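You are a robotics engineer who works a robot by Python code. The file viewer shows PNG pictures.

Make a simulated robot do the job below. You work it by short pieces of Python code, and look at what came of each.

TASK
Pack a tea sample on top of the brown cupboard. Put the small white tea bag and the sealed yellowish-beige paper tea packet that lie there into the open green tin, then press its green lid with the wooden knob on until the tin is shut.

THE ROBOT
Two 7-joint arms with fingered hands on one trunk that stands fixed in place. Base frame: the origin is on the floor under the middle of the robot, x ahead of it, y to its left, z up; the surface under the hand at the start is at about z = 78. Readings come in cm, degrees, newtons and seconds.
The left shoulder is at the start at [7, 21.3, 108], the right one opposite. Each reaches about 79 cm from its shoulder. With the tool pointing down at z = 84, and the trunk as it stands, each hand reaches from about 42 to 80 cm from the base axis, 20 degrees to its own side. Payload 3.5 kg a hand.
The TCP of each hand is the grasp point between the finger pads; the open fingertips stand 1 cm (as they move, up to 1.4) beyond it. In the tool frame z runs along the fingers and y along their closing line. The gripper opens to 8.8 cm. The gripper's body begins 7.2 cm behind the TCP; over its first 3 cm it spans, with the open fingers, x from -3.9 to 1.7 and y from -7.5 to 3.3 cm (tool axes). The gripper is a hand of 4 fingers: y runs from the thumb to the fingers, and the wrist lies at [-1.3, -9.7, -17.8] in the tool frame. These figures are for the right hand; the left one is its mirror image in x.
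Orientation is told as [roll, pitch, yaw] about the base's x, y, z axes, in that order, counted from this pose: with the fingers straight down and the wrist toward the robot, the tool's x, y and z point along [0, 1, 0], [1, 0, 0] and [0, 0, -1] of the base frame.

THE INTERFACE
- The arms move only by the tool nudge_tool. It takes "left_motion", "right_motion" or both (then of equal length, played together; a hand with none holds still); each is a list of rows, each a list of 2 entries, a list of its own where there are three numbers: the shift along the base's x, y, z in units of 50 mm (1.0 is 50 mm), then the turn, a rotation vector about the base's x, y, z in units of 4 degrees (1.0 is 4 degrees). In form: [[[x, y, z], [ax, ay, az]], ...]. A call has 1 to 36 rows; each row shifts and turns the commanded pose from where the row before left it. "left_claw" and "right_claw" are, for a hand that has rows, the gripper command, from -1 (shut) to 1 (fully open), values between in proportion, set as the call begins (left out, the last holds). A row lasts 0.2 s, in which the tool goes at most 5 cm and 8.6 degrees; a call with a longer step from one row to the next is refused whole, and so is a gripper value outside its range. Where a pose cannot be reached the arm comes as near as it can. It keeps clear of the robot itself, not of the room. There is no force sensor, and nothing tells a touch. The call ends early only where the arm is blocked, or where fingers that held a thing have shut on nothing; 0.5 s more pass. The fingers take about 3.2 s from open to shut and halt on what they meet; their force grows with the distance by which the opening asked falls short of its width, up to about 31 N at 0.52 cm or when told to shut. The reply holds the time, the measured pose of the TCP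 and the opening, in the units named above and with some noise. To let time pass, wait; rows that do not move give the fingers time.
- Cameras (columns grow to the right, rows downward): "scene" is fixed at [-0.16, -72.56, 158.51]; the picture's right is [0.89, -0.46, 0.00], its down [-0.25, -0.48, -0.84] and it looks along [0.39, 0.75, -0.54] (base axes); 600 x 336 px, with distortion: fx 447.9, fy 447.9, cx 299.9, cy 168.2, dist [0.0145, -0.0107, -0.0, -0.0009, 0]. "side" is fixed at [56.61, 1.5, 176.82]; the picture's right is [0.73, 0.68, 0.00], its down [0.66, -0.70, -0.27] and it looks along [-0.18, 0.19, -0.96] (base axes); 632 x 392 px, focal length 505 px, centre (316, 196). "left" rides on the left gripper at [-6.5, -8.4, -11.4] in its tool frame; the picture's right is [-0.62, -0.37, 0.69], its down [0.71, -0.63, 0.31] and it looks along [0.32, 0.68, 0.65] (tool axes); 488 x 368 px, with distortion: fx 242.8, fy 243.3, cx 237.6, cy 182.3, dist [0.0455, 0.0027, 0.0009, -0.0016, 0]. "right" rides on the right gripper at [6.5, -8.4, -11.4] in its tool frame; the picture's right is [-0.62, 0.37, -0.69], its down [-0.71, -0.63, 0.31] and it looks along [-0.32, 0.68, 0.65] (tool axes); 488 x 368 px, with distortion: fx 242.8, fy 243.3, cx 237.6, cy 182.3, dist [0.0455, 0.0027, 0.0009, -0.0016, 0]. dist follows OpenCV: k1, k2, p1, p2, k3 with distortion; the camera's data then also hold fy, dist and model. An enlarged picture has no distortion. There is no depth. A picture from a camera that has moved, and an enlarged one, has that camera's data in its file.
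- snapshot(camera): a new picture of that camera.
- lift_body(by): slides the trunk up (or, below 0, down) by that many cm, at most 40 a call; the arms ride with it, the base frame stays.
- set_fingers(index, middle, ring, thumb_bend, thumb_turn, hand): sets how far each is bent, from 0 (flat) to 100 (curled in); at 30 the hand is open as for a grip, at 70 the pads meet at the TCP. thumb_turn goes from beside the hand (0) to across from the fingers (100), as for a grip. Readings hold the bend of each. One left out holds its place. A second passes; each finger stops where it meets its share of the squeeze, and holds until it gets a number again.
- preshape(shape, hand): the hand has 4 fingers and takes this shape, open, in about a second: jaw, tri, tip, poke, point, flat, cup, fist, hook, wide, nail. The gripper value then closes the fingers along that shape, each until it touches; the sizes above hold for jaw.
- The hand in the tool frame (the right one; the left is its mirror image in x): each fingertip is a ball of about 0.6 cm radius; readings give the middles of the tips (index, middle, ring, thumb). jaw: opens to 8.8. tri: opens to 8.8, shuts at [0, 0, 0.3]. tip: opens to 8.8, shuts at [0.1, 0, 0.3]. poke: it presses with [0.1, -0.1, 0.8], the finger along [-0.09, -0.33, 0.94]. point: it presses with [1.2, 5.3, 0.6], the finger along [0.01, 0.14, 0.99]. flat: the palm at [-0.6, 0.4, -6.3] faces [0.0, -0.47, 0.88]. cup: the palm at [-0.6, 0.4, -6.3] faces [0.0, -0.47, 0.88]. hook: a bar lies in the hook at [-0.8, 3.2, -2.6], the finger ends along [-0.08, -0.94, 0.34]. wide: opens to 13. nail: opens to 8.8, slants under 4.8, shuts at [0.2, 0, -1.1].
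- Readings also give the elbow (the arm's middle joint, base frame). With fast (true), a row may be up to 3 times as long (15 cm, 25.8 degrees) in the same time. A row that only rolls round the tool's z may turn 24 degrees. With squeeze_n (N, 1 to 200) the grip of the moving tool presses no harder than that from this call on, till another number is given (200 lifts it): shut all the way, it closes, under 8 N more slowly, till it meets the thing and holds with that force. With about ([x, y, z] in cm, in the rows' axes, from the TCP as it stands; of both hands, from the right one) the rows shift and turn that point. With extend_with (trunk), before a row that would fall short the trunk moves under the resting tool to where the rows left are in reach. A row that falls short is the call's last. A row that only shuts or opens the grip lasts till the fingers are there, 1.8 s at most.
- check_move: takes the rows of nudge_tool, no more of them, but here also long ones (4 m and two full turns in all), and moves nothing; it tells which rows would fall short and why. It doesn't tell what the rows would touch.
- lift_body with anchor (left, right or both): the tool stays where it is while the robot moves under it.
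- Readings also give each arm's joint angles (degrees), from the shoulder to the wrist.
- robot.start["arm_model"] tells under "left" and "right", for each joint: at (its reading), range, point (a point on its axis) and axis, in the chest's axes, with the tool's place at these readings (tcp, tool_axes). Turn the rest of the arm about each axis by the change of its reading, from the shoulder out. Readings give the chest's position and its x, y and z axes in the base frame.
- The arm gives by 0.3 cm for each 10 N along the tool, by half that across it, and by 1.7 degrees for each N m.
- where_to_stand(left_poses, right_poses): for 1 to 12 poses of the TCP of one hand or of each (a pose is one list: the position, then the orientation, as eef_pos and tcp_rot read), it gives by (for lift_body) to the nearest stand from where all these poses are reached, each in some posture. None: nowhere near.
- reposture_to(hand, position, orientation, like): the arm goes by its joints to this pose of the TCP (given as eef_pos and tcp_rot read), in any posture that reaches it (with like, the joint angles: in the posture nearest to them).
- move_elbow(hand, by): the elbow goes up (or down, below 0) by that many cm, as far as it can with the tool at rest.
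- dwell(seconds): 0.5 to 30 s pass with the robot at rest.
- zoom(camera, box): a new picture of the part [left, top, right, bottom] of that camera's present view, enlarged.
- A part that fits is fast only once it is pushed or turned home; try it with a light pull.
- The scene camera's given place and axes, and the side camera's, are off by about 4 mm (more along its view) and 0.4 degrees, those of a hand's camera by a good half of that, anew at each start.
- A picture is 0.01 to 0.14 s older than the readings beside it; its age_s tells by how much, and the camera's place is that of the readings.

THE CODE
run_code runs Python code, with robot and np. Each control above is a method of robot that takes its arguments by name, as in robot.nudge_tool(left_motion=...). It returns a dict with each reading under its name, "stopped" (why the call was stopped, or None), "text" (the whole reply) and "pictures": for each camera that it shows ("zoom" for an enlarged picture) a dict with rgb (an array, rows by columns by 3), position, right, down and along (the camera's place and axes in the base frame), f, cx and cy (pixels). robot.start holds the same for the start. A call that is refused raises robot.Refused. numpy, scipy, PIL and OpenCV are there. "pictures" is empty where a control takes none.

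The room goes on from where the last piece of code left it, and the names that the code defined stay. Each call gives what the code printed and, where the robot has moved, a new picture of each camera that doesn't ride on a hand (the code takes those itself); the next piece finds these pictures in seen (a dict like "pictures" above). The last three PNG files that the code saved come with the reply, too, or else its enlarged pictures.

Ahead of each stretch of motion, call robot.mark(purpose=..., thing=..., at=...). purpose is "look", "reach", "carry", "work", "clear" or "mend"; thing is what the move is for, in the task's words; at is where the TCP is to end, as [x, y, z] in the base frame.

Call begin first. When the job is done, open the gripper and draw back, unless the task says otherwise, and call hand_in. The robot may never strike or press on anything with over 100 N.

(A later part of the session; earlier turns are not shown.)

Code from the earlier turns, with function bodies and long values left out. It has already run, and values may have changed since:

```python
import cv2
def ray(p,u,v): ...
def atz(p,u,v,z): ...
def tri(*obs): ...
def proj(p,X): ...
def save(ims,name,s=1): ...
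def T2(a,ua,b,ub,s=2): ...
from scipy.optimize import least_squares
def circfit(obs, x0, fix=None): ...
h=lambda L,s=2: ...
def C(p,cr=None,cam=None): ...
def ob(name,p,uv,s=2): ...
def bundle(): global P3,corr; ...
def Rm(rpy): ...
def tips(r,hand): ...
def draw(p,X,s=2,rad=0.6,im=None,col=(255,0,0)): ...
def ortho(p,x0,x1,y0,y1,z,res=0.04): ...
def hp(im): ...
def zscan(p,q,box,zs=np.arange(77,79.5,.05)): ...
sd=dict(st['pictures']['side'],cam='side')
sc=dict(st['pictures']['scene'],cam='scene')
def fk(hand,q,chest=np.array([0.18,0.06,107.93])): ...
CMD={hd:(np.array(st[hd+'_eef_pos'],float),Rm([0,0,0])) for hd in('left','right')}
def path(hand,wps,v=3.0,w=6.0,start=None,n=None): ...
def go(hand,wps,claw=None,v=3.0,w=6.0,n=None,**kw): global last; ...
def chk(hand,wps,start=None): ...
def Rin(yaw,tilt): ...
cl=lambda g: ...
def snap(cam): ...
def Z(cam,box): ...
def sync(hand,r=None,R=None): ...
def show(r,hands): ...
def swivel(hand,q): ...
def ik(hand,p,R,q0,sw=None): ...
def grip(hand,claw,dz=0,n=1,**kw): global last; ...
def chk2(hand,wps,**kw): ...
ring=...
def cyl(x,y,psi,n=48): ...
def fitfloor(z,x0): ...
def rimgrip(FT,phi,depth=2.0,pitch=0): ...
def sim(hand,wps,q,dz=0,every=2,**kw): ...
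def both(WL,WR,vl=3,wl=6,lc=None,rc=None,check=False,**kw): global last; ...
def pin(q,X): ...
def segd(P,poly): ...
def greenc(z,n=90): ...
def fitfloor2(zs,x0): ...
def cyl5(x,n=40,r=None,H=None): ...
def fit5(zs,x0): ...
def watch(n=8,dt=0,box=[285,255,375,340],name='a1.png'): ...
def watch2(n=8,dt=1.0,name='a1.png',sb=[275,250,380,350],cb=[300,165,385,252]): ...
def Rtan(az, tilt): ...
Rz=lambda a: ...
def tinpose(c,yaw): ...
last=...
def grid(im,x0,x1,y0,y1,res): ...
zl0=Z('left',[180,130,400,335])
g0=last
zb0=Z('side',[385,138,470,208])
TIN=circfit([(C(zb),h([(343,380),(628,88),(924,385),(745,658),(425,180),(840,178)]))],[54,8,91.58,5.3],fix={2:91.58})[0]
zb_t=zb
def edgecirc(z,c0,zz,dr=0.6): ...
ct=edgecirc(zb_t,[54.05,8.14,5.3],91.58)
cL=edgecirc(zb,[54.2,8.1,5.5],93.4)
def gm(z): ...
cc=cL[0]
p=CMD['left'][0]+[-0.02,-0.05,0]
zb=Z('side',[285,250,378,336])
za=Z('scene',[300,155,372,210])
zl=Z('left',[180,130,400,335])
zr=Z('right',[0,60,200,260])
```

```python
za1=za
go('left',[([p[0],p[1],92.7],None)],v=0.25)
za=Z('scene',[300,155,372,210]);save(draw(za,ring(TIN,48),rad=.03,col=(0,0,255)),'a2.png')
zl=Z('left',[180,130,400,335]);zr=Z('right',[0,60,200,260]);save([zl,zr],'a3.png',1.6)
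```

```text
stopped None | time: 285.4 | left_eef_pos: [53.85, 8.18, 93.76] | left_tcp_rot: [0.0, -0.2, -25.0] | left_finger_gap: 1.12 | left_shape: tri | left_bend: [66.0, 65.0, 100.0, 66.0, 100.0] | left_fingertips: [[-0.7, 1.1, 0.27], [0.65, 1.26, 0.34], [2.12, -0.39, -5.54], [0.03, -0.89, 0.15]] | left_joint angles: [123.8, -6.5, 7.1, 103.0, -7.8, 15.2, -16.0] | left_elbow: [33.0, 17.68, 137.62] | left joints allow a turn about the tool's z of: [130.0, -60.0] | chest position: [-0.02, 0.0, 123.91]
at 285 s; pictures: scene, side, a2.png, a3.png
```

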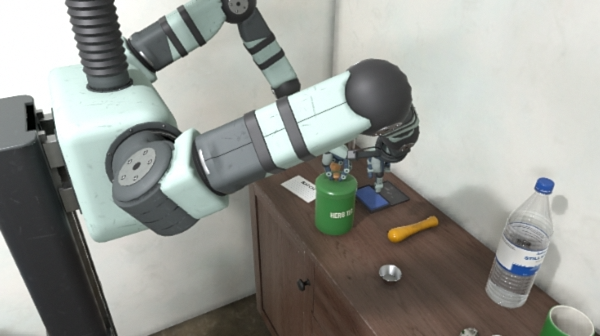

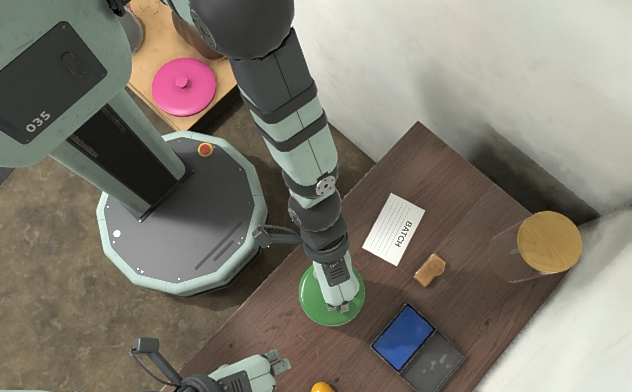

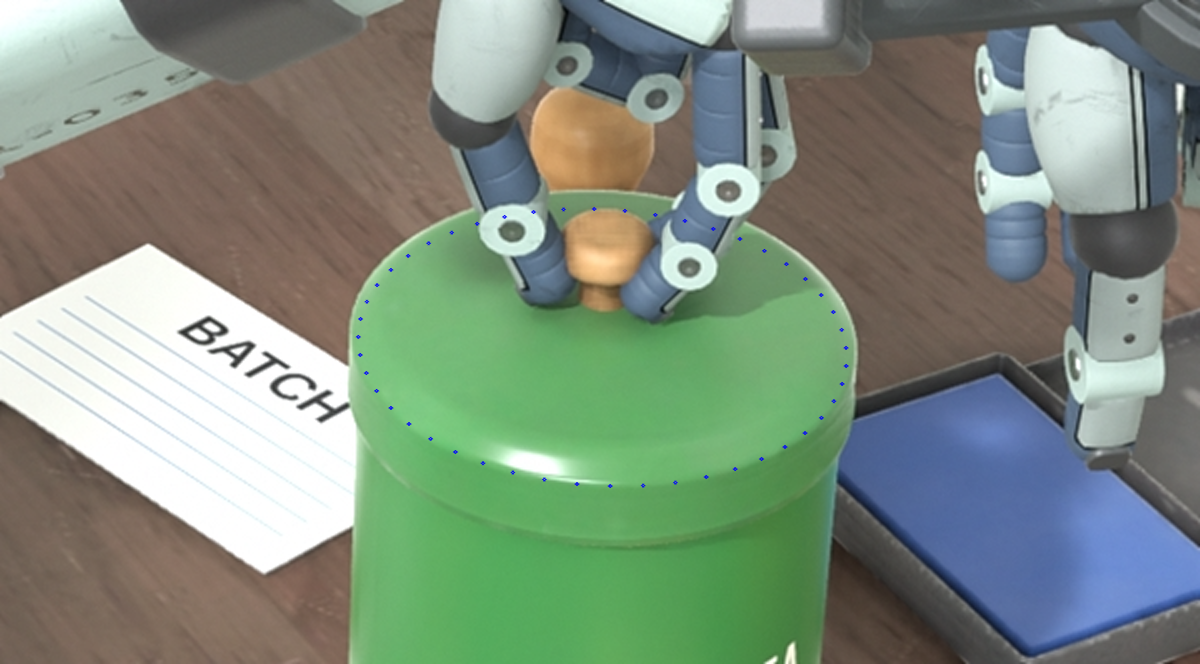

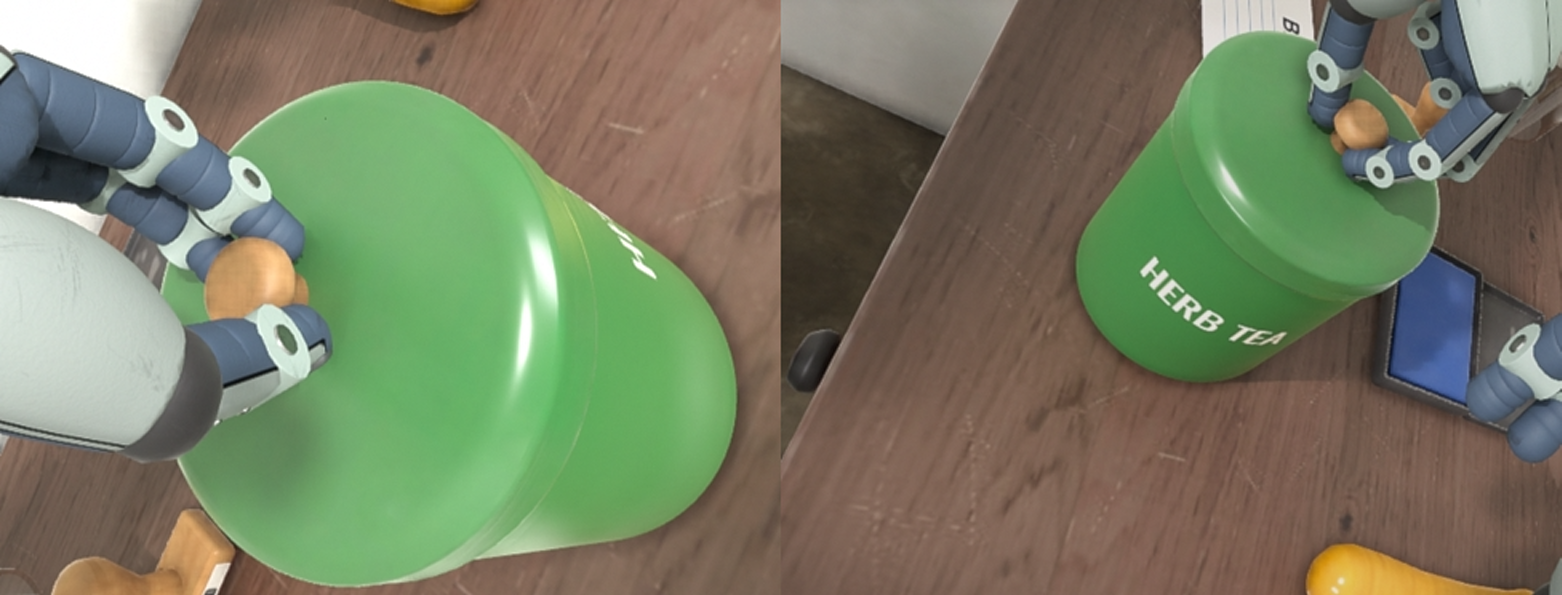

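```python
zA=Z('scene',[295,160,380,245]);zlA=zl
robot.mark(purpose='work',thing='green lid with the wooden knob',at=[p[0],p[1],94.4])
go('left',[([p[0],p[1],94.4],None)],v=0.4)
zB=Z('scene',[295,160,380,245]);zl=Z('left',[180,130,400,335])
G=lambda z:cv2.cvtColor(z['rgb'],cv2.COLOR_RGB2GRAY)
save([zA['rgb'][:,130:470],zB['rgb'][:,130:470]],'a1.png',2)
save(np.stack([G(zlA),G(zl),G(zl)],-1),'a2.png',2)
```

```text
stopped None | time: 287.1 | left_eef_pos: [53.82, 8.1, 94.49] | left_tcp_rot: [0.0, -0.1, -25.0] | left_finger_gap: 1.04 | left_shape: tri | left_bend: [65.0, 65.0, 100.0, 67.0, 100.0] | left_fingertips: [[-0.7, 1.21, 0.32], [0.65, 1.26, 0.34], [2.12, -0.39, -5.54], [-0.08, -0.91, 0.17]] | left_joint angles: [126.0, -6.5, 7.5, 104.8, -7.6, 15.1, -15.6] | left_elbow: [32.32, 17.34, 138.84] | left joints allow a turn about the tool's z of: [160.0, -50.0] | chest position: [0.56, -0.14, 123.8]
at 287 s; pictures: scene, side, a1.png, a2.png
```

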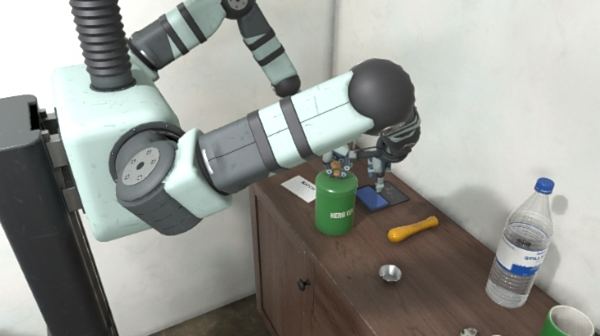

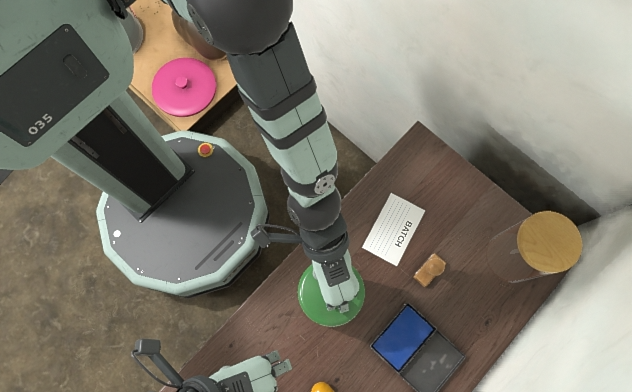

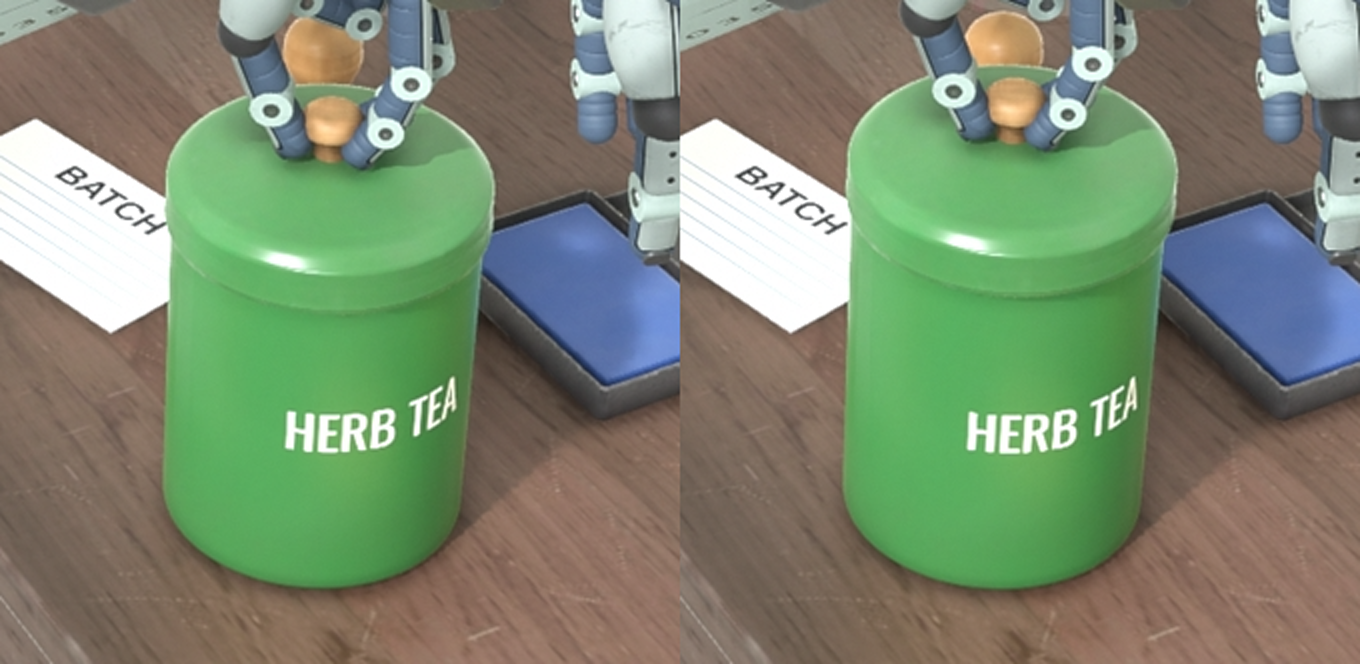

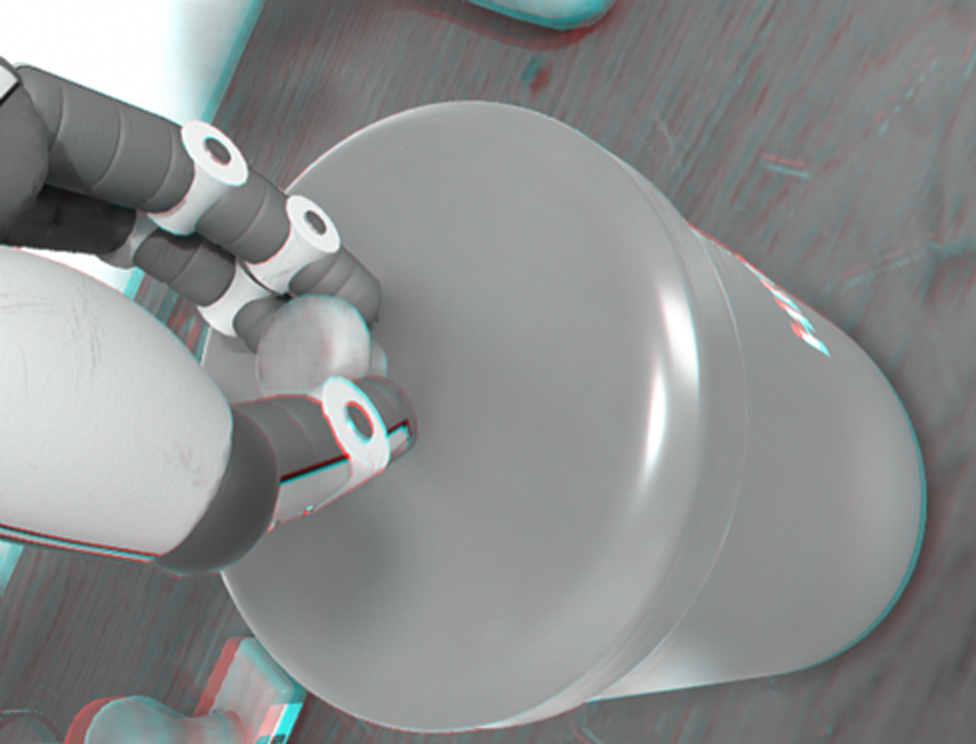

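```python
robot.mark(purpose='work',thing='green lid with the wooden knob',at=[p[0],p[1],93.7])
go('left',[([p[0],p[1],96.0],None)],v=0.6)
zb=Z('side',[285,250,378,336]);cL=edgecirc(zb,[54.1,8.1,5.55],last['left_eef_pos'][2]-2.95);print(cL,ct)
za=Z('scene',[300,150,372,205]);save(draw(za,ring(TIN,48),rad=.03,col=(0,0,255)),'a2.png')
print(last['text'])
```

```text
stopped None | time: 288.3 | left_eef_pos: [53.72, 8.14, 96.09] | left_tcp_rot: [0.0, -0.1, -25.0] | left_finger_gap: 1.08 | left_shape: tri | left_bend: [65.0, 65.0, 100.0, 67.0, 100.0] | left_fingertips: [[-0.7, 1.21, 0.32], [0.78, 1.25, 0.3], [2.12, -0.39, -5.54], [-0.03, -0.95, 0.21]] | left_joint angles: [128.6, -6.2, 7.7, 105.9, -7.7, 13.5, -15.4] | left_elbow: [31.74, 17.49, 139.86] | left joints allow a turn about the tool's z of: [230.0, -40.0] | chest position: [0.53, -0.13, 123.8]
(array([53.991,  8.225,  5.586]), 98, np.float64(0.008322406667516269)) (array([54.031,  8.13 ,  5.311]), 120, np.float64(0.007730797211876084))
time: 288.3
left_eef_pos: [53.72, 8.14, 96.09]
left_tcp_rot: [0.0, -0.1, -25.0]
left_finger_gap: 1.08
left_shape: tri
left_bend: [65.0, 65.0, 100.0, 67.0, 100.0]
left_fingertips: [[-0.7, 1.21, 0.32], [0.78, 1.25, 0.3], [2.12, -0.39, -5.54], [-0.03, -0.95, 0.21]]
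left_joint angles: [128.6, -6.2, 7.7, 105.9, -7.7, 13.5, -15.4]
left_elbow: [31.74, 17.49, 139.86]
right_eef_pos: [54.0, -8.1, 102.04]
right_tcp_rot: [-0.1, -0.3, 62.2]
right_finger_gap: 4.31
right_shape: tri
right_bend: [49.0, 50.0, 95.0, 51.0, 100.0]
right_fingertips: [[0.81, 2.82, 0.46], [-0.67, 2.84, 0.28], [-2.1, -0.47, -4.56], [-0.06, -2.96, 0.28]]
right_joint angles: [122.3, 26.2, 38.2, 96.5, 11.9, -17.3, -72.2]
right_elbow: [31.31, -32.7, 136.55]
left joints allow a turn about the tool's z of: [230.0, -40.0]
trunk travel left (down, up): [-80.3, 3.7]
chest position: [0.53, -0.13, 123.8]
chest axes: [[1.0, 0.0, -0.0037], [0.0, 1.0, 0.0005], [0.0037, -0.0005, 1.0]]
at 288 s; pictures: scene, side, a2.png
```

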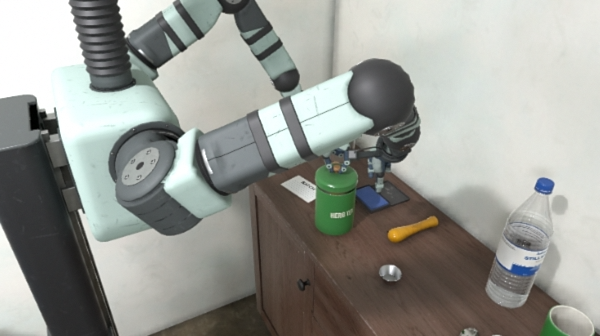

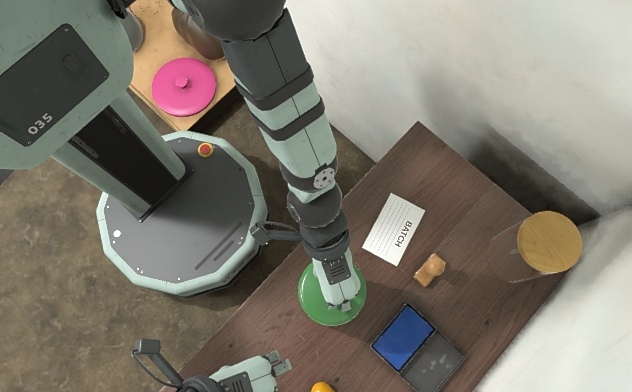

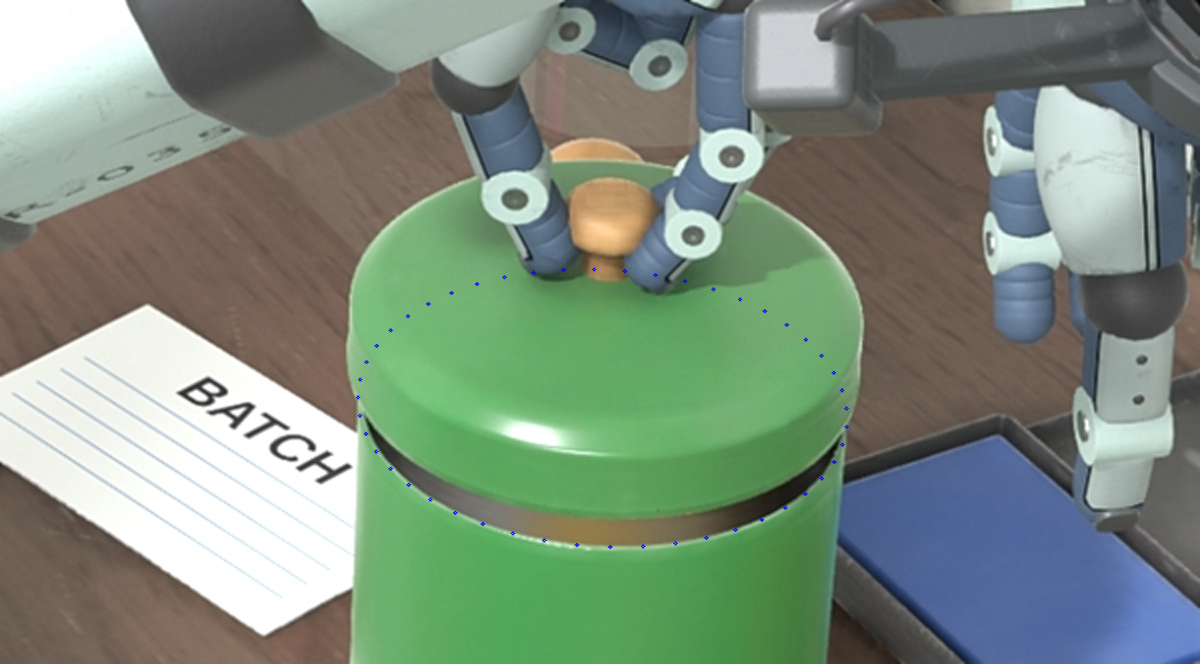

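```python
p=CMD['left'][0]+[0.04,-0.07,0]
go('left',[([p[0],p[1],95.4],None),([p[0],p[1],92.05],None)],v=0.35)
print(last['chest axes'])
zb=Z('side',[285,250,378,336]);print(edgecirc(zb,[54.1,8.1,5.55],last['left_eef_pos'][2]-2.95))
za=Z('scene',[300,155,372,210]);save(draw(za,ring(TIN,48),rad=.03,col=(0,0,255)),'a2.png')
zA=Z('scene',[295,160,380,245]);zlA=Z('left',[180,130,400,335])
```

```text
stopped None | time: 291.5 | left_eef_pos: [53.84, 8.08, 93.77] | left_tcp_rot: [-0.1, -0.4, -25.0] | left_finger_gap: 1.13 | left_shape: tri | left_bend: [66.0, 65.0, 100.0, 66.0, 100.0] | left_fingertips: [[-0.68, 1.04, 0.3], [0.78, 1.25, 0.3], [2.12, -0.39, -5.54], [-0.03, -0.95, 0.21]] | left_joint angles: [123.3, -6.5, 7.1, 102.3, -7.8, 15.1, -15.9] | left_elbow: [32.82, 17.5, 137.66] | left joints allow a turn about the tool's z of: [130.0, -70.0] | chest position: [-0.35, -0.14, 123.88]
[[1.0, 0.0002, 0.002], [-0.0002, 1.0, 0.0003], [-0.002, -0.0003, 1.0]]
(array([54.026,  8.133,  5.583]), 98, np.float64(0.00709055301855166))
at 292 s; pictures: scene, side, a2.png
```

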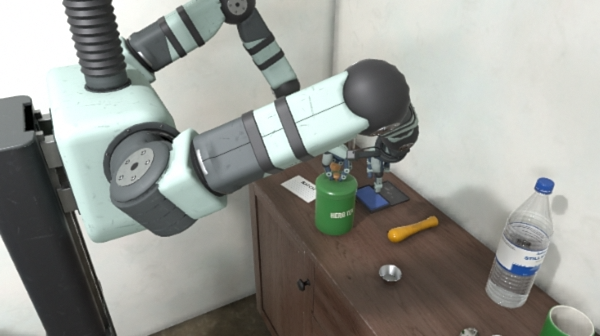

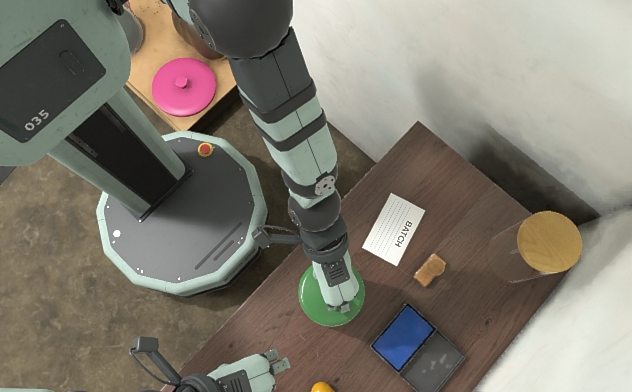

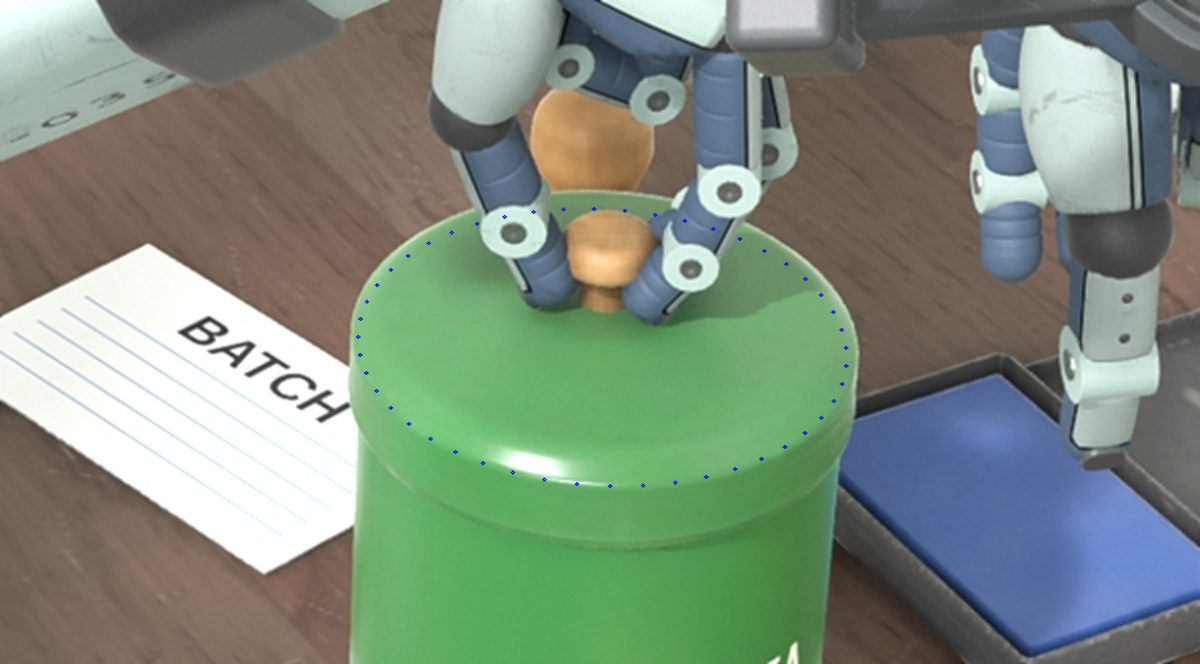

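```python
zA2=Z('scene',[310,195,365,240])
go('left',[([p[0],p[1],94.0],None)],v=0.35)
print(last['chest axes'])
zB=Z('scene',[295,160,380,245]);zl=Z('left',[180,130,400,335]);zB2=Z('scene',[310,195,365,240])
save(np.stack([G(zA),G(zB),G(zB)],-1),'a1.png',2)
save(np.stack([G(zA2),G(zB2),G(zB2)],-1),'a3.png',2)
save(np.stack([G(zlA),G(zl),G(zl)],-1),'a2.png',2)
```

```text
stopped None | time: 293.5 | left_eef_pos: [53.81, 8.01, 94.11] | left_tcp_rot: [0.0, 0.0, -25.0] | left_finger_gap: 1.11 | left_shape: tri | left_bend: [65.0, 65.0, 100.0, 66.0, 100.0] | left_fingertips: [[-0.68, 1.15, 0.26], [0.78, 1.25, 0.3], [2.12, -0.39, -5.54], [-0.03, -0.95, 0.21]] | left_joint angles: [125.1, -6.6, 7.5, 104.3, -7.6, 15.4, -15.7] | left_elbow: [32.73, 17.55, 138.5] | left joints allow a turn about the tool's z of: [140.0, -50.0] | chest position: [0.49, -0.05, 123.78]
[[1.0, -0.0001, -0.0038], [0.0001, 1.0, 0.0004], [0.0038, -0.0004, 1.0]]
at 294 s; pictures: scene, side, a1.png, a3.png, a2.png
```

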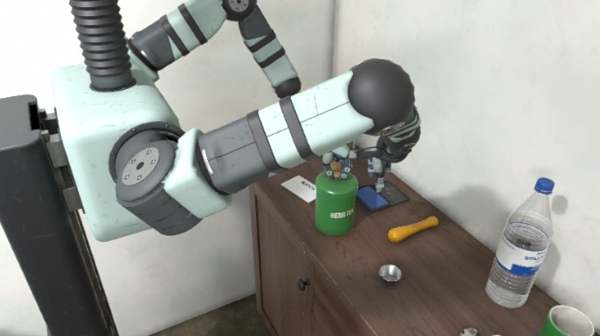

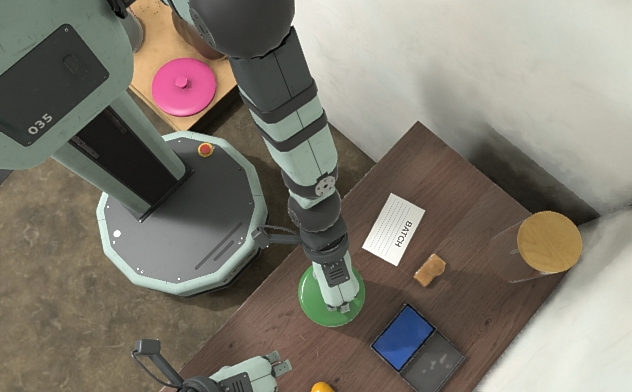

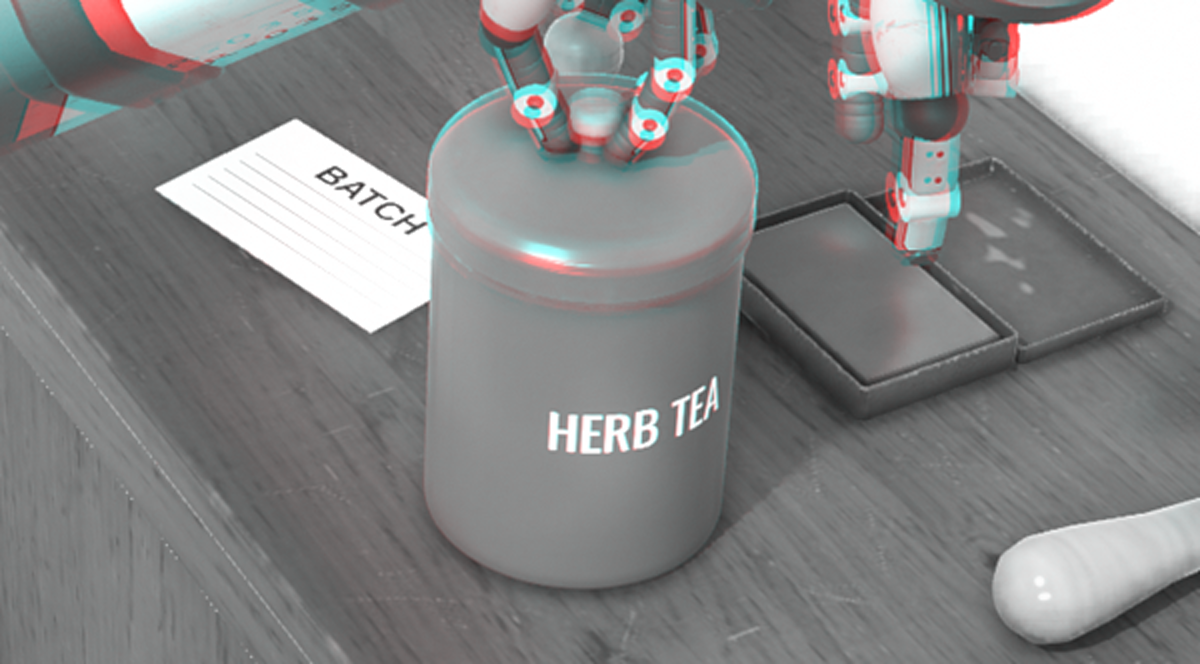

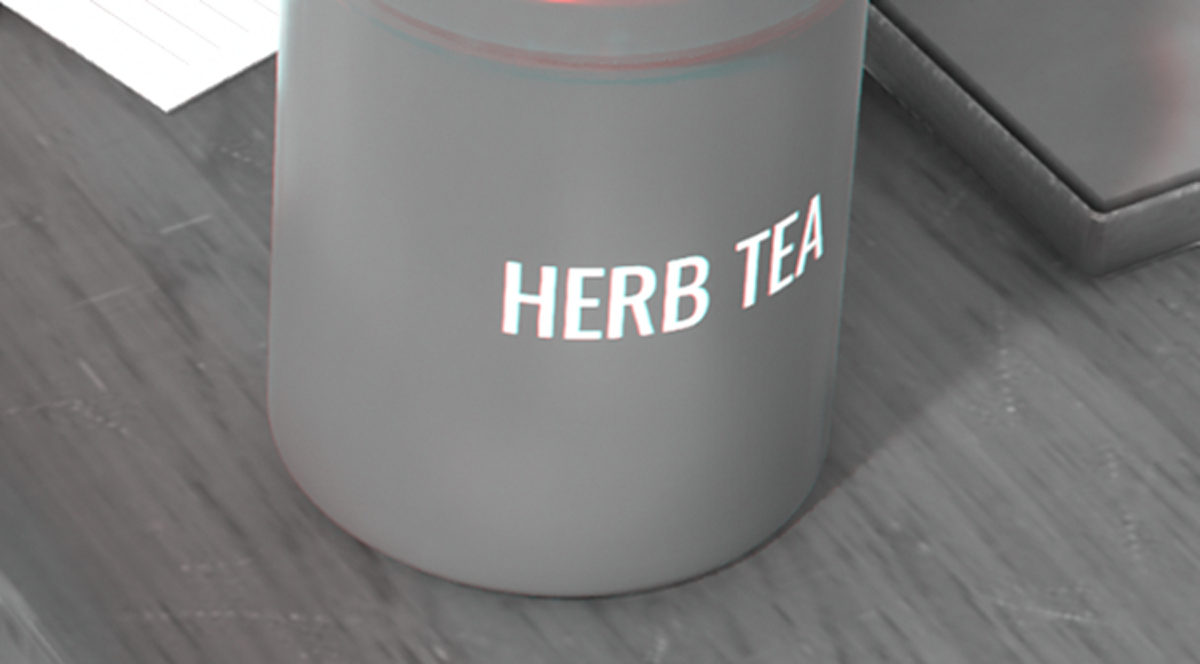

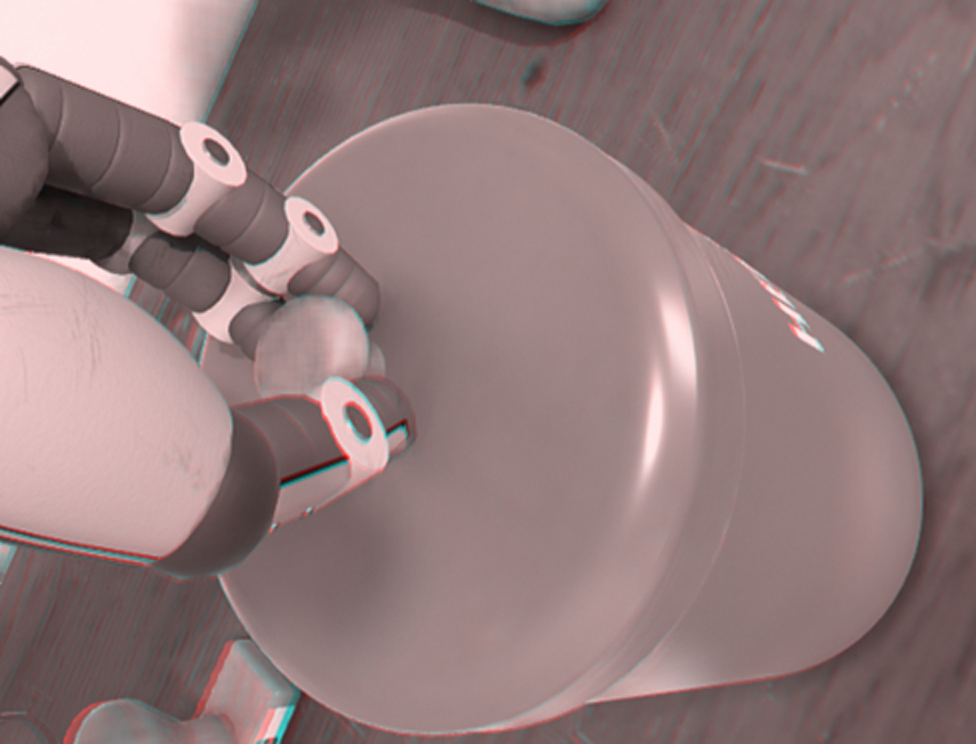

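```python
robot.mark(purpose='work',thing='green lid with the wooden knob',at=[p[0],p[1],93.75])
go('left',[([p[0],p[1],96.2],None)],v=0.7)
zb=Z('side',[285,250,378,336]);cL=edgecirc(zb,[54.1,8.1,5.55],last['left_eef_pos'][2]-2.95);print(cL)
za=Z('scene',[300,150,372,205]);save(draw(za,ring(TIN,48),rad=.03,col=(0,0,255)),'a1.png')
d=np.clip(np.array([54.05,8.12])-cL[0][:2],-.12,.12);print(d)
p=CMD['left'][0]+[d[0],d[1],0]
go('left',[([p[0],p[1],95.4],None),([p[0],p[1],91.75],None)],v=0.35)
print(last['chest axes'])
zb=Z('side',[285,250,378,336]);print(edgecirc(zb,[54.1,8.1,5.55],last['left_eef_pos'][2]-2.95))
zP=Z('scene',[300,155,372,210]);save(draw(zP,ring(TIN,48),rad=.03,col=(0,0,255)),'a2.png')
```

```text
stopped None | time: 295.0 | left_eef_pos: [53.78, 8.03, 96.27] | left_tcp_rot: [0.0, 0.0, -25.0] | left_finger_gap: 1.11 | left_shape: tri | left_bend: [65.0, 65.0, 100.0, 66.0, 100.0] | left_fingertips: [[-0.68, 1.15, 0.26], [0.78, 1.25, 0.3], [2.12, -0.39, -5.54], [-0.03, -0.95, 0.21]] | left_joint angles: [128.9, -6.4, 7.9, 105.7, -7.5, 13.1, -15.2] | left_elbow: [31.67, 17.66, 139.79] | left joints allow a turn about the tool's z of: [230.0, -40.0] | chest position: [0.48, -0.05, 123.79]
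(array([54.078,  8.071,  5.59 ]), 98, np.float64(0.006078367727336165))
[-0.028  0.049]
stopped None | time: 298.3 | left_eef_pos: [53.83, 7.96, 93.58] | left_tcp_rot: [-0.1, -0.6, -24.9] | left_finger_gap: 1.23 | left_shape: tri | left_bend: [66.0, 66.0, 100.0, 65.0, 100.0] | left_fingertips: [[-0.68, 1.07, 0.23], [0.78, 1.25, 0.3], [2.12, -0.39, -5.54], [0.0, -0.9, 0.12]] | left_joint angles: [123.1, -6.4, 7.1, 102.2, -7.9, 15.4, -16.0] | left_elbow: [33.1, 17.22, 137.54] | left joints allow a turn about the tool's z of: [130.0, -70.0] | chest position: [-0.3, -0.02, 123.86]
[[1.0, 0.0001, 0.0025], [-0.0001, 1.0, 0.0004], [-0.0025, -0.0004, 1.0]]
(array([54.06 ,  8.14 ,  5.595]), 98, np.float64(0.006281345234403712))
at 298 s; pictures: scene, side, a1.png, a2.png
```

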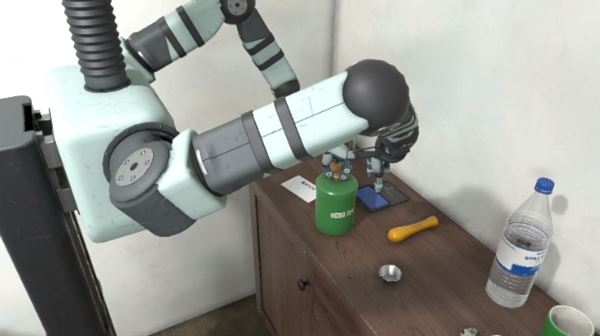

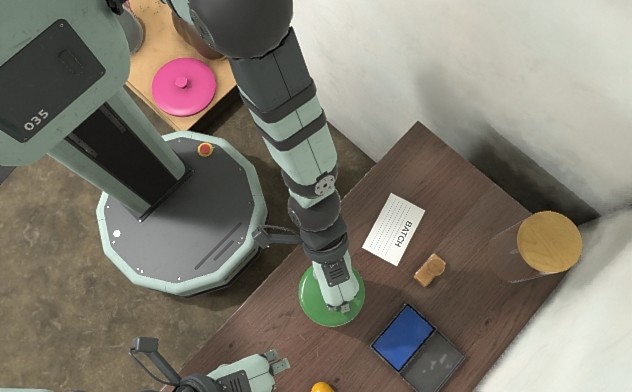

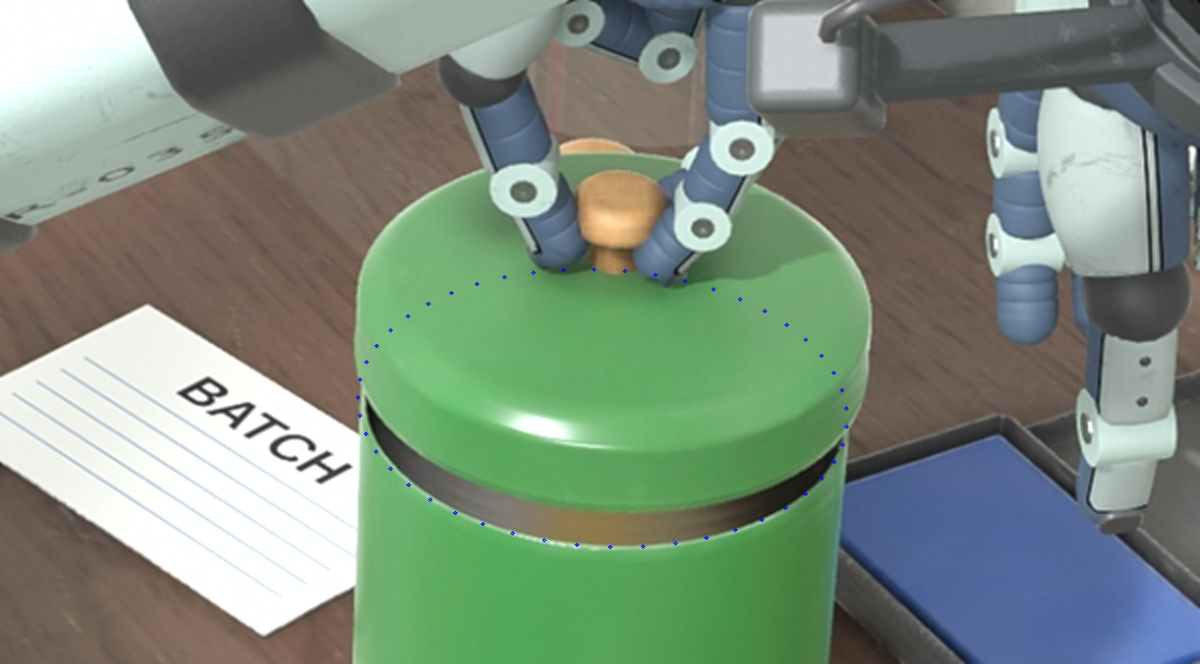

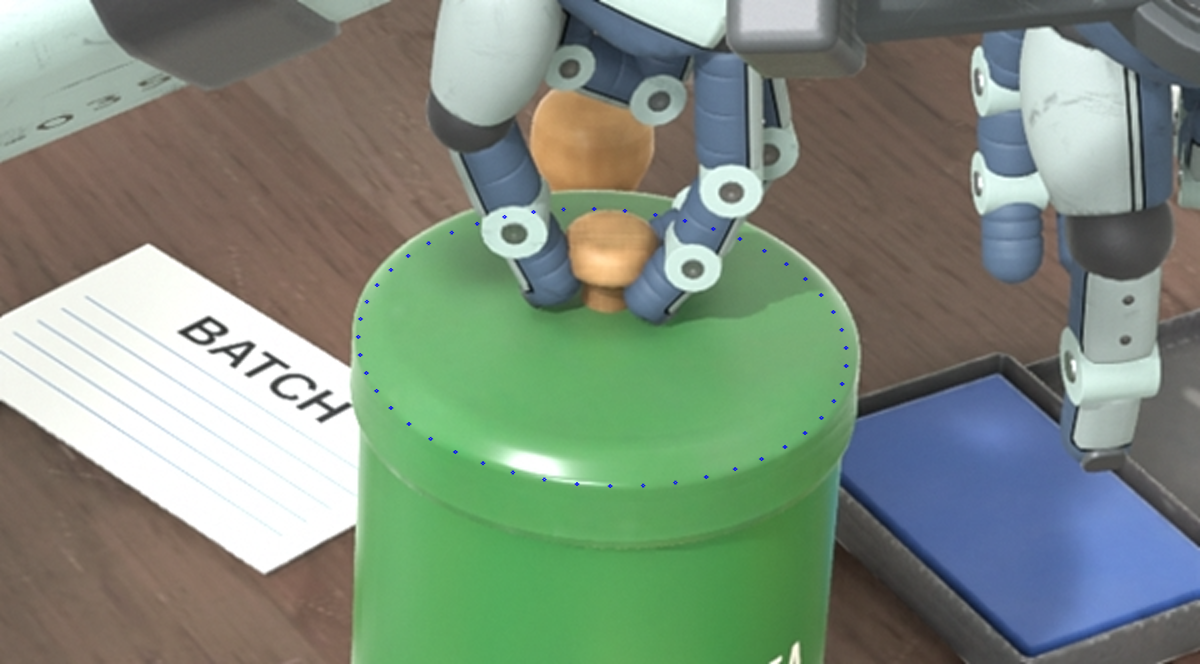

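```python
robot.mark(purpose='clear',thing='green lid with the wooden knob',at=[p[0],p[1],99])
go('left',[([p[0],p[1],93.48],None)],v=0.7)
grip('left',cl(5.5))
go('left',[([p[0],p[1],99],None)],v=1.8,claw=1)
zF=Z('scene',[300,155,372,210]);save(np.stack([G(zP),G(zF),G(zF)],-1),'a1.png',2)
save([Z('left',[220,140,460,350]),Z('right',[0,60,200,260])],'a2.png',1.6)
```

```text
stopped None | time: 299.4 | left_eef_pos: [53.83, 7.95, 93.6] | left_tcp_rot: [-0.2, -0.1, -24.8] | left_finger_gap: 1.19 | left_shape: tri | left_bend: [66.0, 66.0, 100.0, 65.0, 100.0] | left_fingertips: [[-0.68, 1.07, 0.23], [0.73, 1.2, 0.23], [2.12, -0.39, -5.54], [0.07, -0.9, 0.16]] | left_joint angles: [124.3, -6.5, 7.4, 103.8, -7.7, 15.7, -15.9] | left_elbow: [33.05, 17.51, 137.72] | left joints allow a turn about the tool's z of: [140.0, -60.0] | chest position: [0.39, -0.04, 123.84]
stopped None | time: 301.9 | left_eef_pos: [53.75, 8.08, 93.74] | left_tcp_rot: [-0.1, -0.3, -25.0] | left_finger_gap: 5.3 | left_shape: tri | left_bend: [46.0, 47.0, 95.0, 46.0, 99.0] | left_fingertips: [[-0.78, 3.23, 0.28], [0.67, 3.08, 0.34], [2.13, -0.65, -4.76], [0.02, -3.37, 0.16]] | left_joint angles: [124.3, -6.5, 7.3, 104.0, -7.7, 16.0, -16.1] | left_elbow: [33.05, 17.51, 137.72] | left joints allow a turn about the tool's z of: [140.0, -60.0] | chest position: [0.39, 0.04, 123.97]
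stopped None | time: 303.5 | left_eef_pos: [53.78, 8.03, 99.17] | left_tcp_rot: [0.0, -0.1, -25.0] | left_finger_gap: 8.23 | left_shape: tri | left_bend: [31.0, 30.0, 95.0, 34.0, 97.0] | left_fingertips: [[-0.72, 4.81, 0.31], [0.66, 5.02, 0.34], [2.13, -0.65, -4.76], [0.02, -5.03, 0.06]] | left_joint angles: [133.8, -5.8, 8.4, 107.5, -7.5, 10.1, -14.6] | left_elbow: [29.6, 17.91, 141.98] | left joints allow a turn about the tool's z of: [230.0, -30.0] | chest position: [0.51, 0.03, 123.89]
at 304 s; pictures: scene, side, a1.png, a2.png
```

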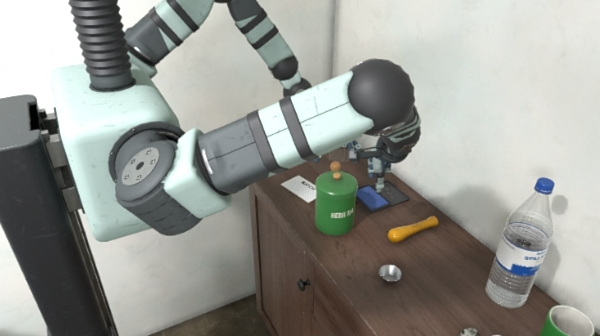

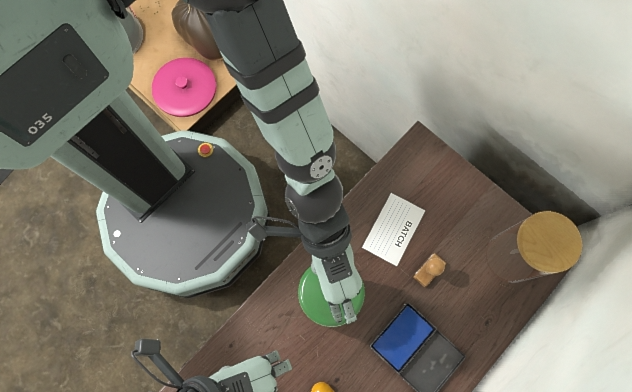

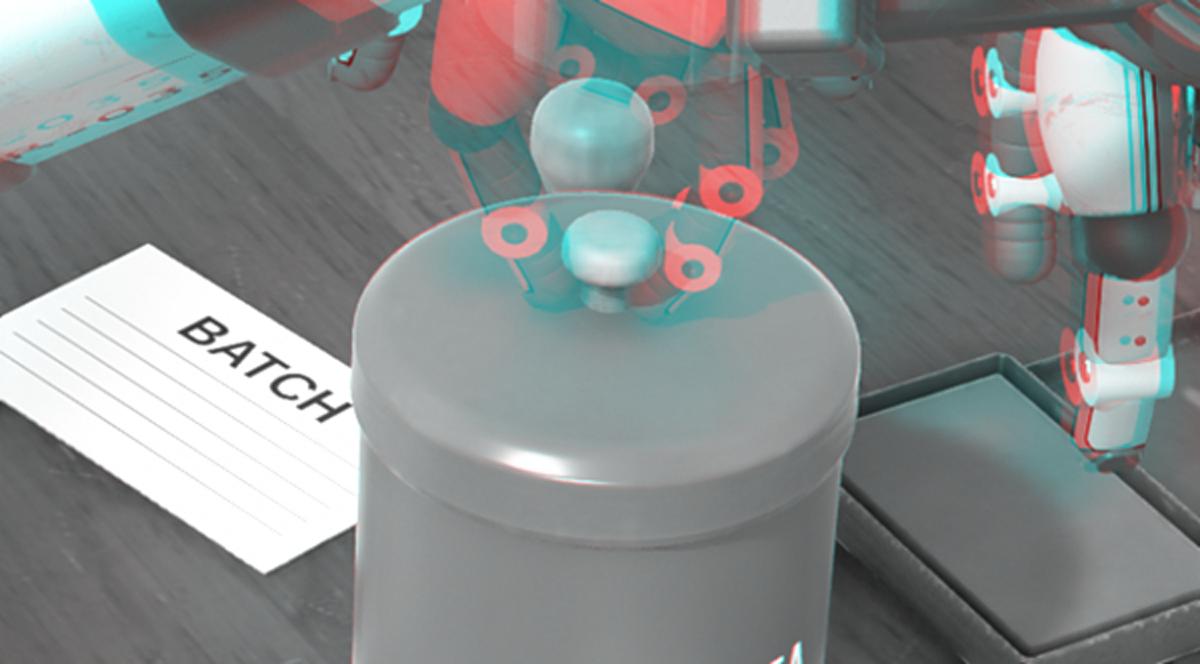

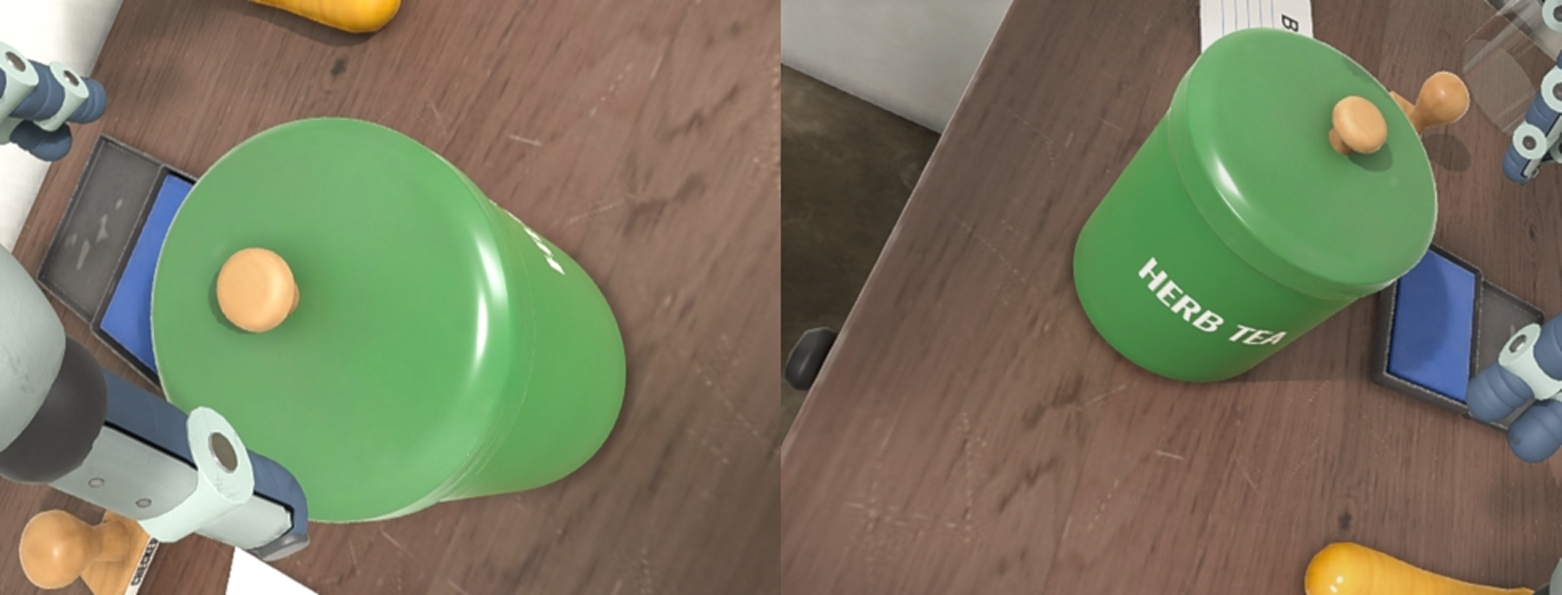

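```python
WL=[([52.5,14,104],None),([49,29,109],Rm([0,0,-15]))];WR=[([52,-16,113],Rm([0,0,45]))]
if both(WL,WR,check=True):
    robot.mark(purpose='clear',thing='green tin',at=[49,29,109])
    both(WL,WR,rc=1)
S=snap('side');Sc=snap('scene')
save(np.stack([G(sd),G(S),G(S)],-1),'a1.png',2);save(np.stack([G(sc),G(Sc),G(Sc)],-1),'a2.png',2)
zc=Z('side',[280,180,450,335]);save(zc,'a3.png',2)
m=(zc['rgb'].min(2)>185).astype(np.uint8);m=cv2.morphologyEx(m,cv2.MORPH_CLOSE,np.ones((5,5)))
u0=tuple(map(float,pin(C(zc),np.array([[53.5,26.5,78.34]]))[0]))
cs=[c for c in cv2.findContours(m,cv2.RETR_EXTERNAL,cv2.CHAIN_APPROX_SIMPLE)[0] if cv2.pointPolygonTest(c,u0,False)>0][0][:,0]
print('card now',cv2.minAreaRect(np.array([atz(C(zc),u,v,78.34)[:2] for u,v in cs],np.float32)))
d=P3['c3']-P3['c2'];print('card start',(P3['c1']+P3['c2'])/2,np.degrees(np.arctan2(d[1],d[0])))
print('lid',edgecirc(Z('side',[285,250,378,336]),[54.1,8.1,5.55],90.8))
```

```text
11 every row is in reach
left fingertips at the last pose, as now bent (base frame): [[53.5, 27.0, 108.7], [54.1, 28.3, 108.7], [49.0, 31.1, 113.7], [44.3, 30.2, 108.9]]
right fingertips at the last pose, as now bent (base frame): [[53.3, -13.5, 112.6], [54.5, -14.4, 112.7], [53.1, -17.9, 117.6], [49.9, -18.1, 112.7]]
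stopped None | time: 307.0 | left_eef_pos: [49.12, 29.01, 108.97] | left_tcp_rot: [0.0, -0.2, -15.2] | left_finger_gap: 8.23 | left_shape: tri | left_bend: [31.0, 30.0, 95.0, 34.0, 97.0] | left_fingertips: [[-0.72, 4.81, 0.31], [0.66, 5.02, 0.34], [2.13, -0.65, -4.76], [0.02, -5.03, 0.06]] | left_joint angles: [157.3, 15.4, -17.1, 119.3, -15.4, -3.9, -33.6] | left_elbow: [20.59, 30.07, 149.06] | right_eef_pos: [52.01, -15.96, 112.98] | right_tcp_rot: [0.3, -0.1, 45.3] | right_finger_gap: 8.77 | right_shape: tri | right_bend: [30.0, 30.0, 95.0, 30.0, 97.0] | right_fingertips: [[0.86, 4.92, 0.21], [-0.76, 4.96, 0.27], [-2.1, -0.47, -4.56], [-0.03, -4.98, 0.07]] | right_joint angles: [144.5, 38.1, 34.4, 107.2, 23.8, -20.1, -60.0] | right_elbow: [23.0, -38.17, 142.4] | left joints allow a turn about the tool's z of: [190.0, -250.0] | right joints allow a turn about the tool's z of: [140.0, -200.0] | chest position: [0.37, -0.03, 124.03]
card now ((54.28559112548828, 26.65805435180664), (7.62577486038208, 12.731456756591797), 14.199913024902344)
card start [51.673 28.015 78.336] 4.973834514964732
lid (array([54.046,  8.079,  5.589]), 120, np.float64(0.00555068365286715))
at 307 s; pictures: scene, side, a1.png, a2.png, a3.png
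```

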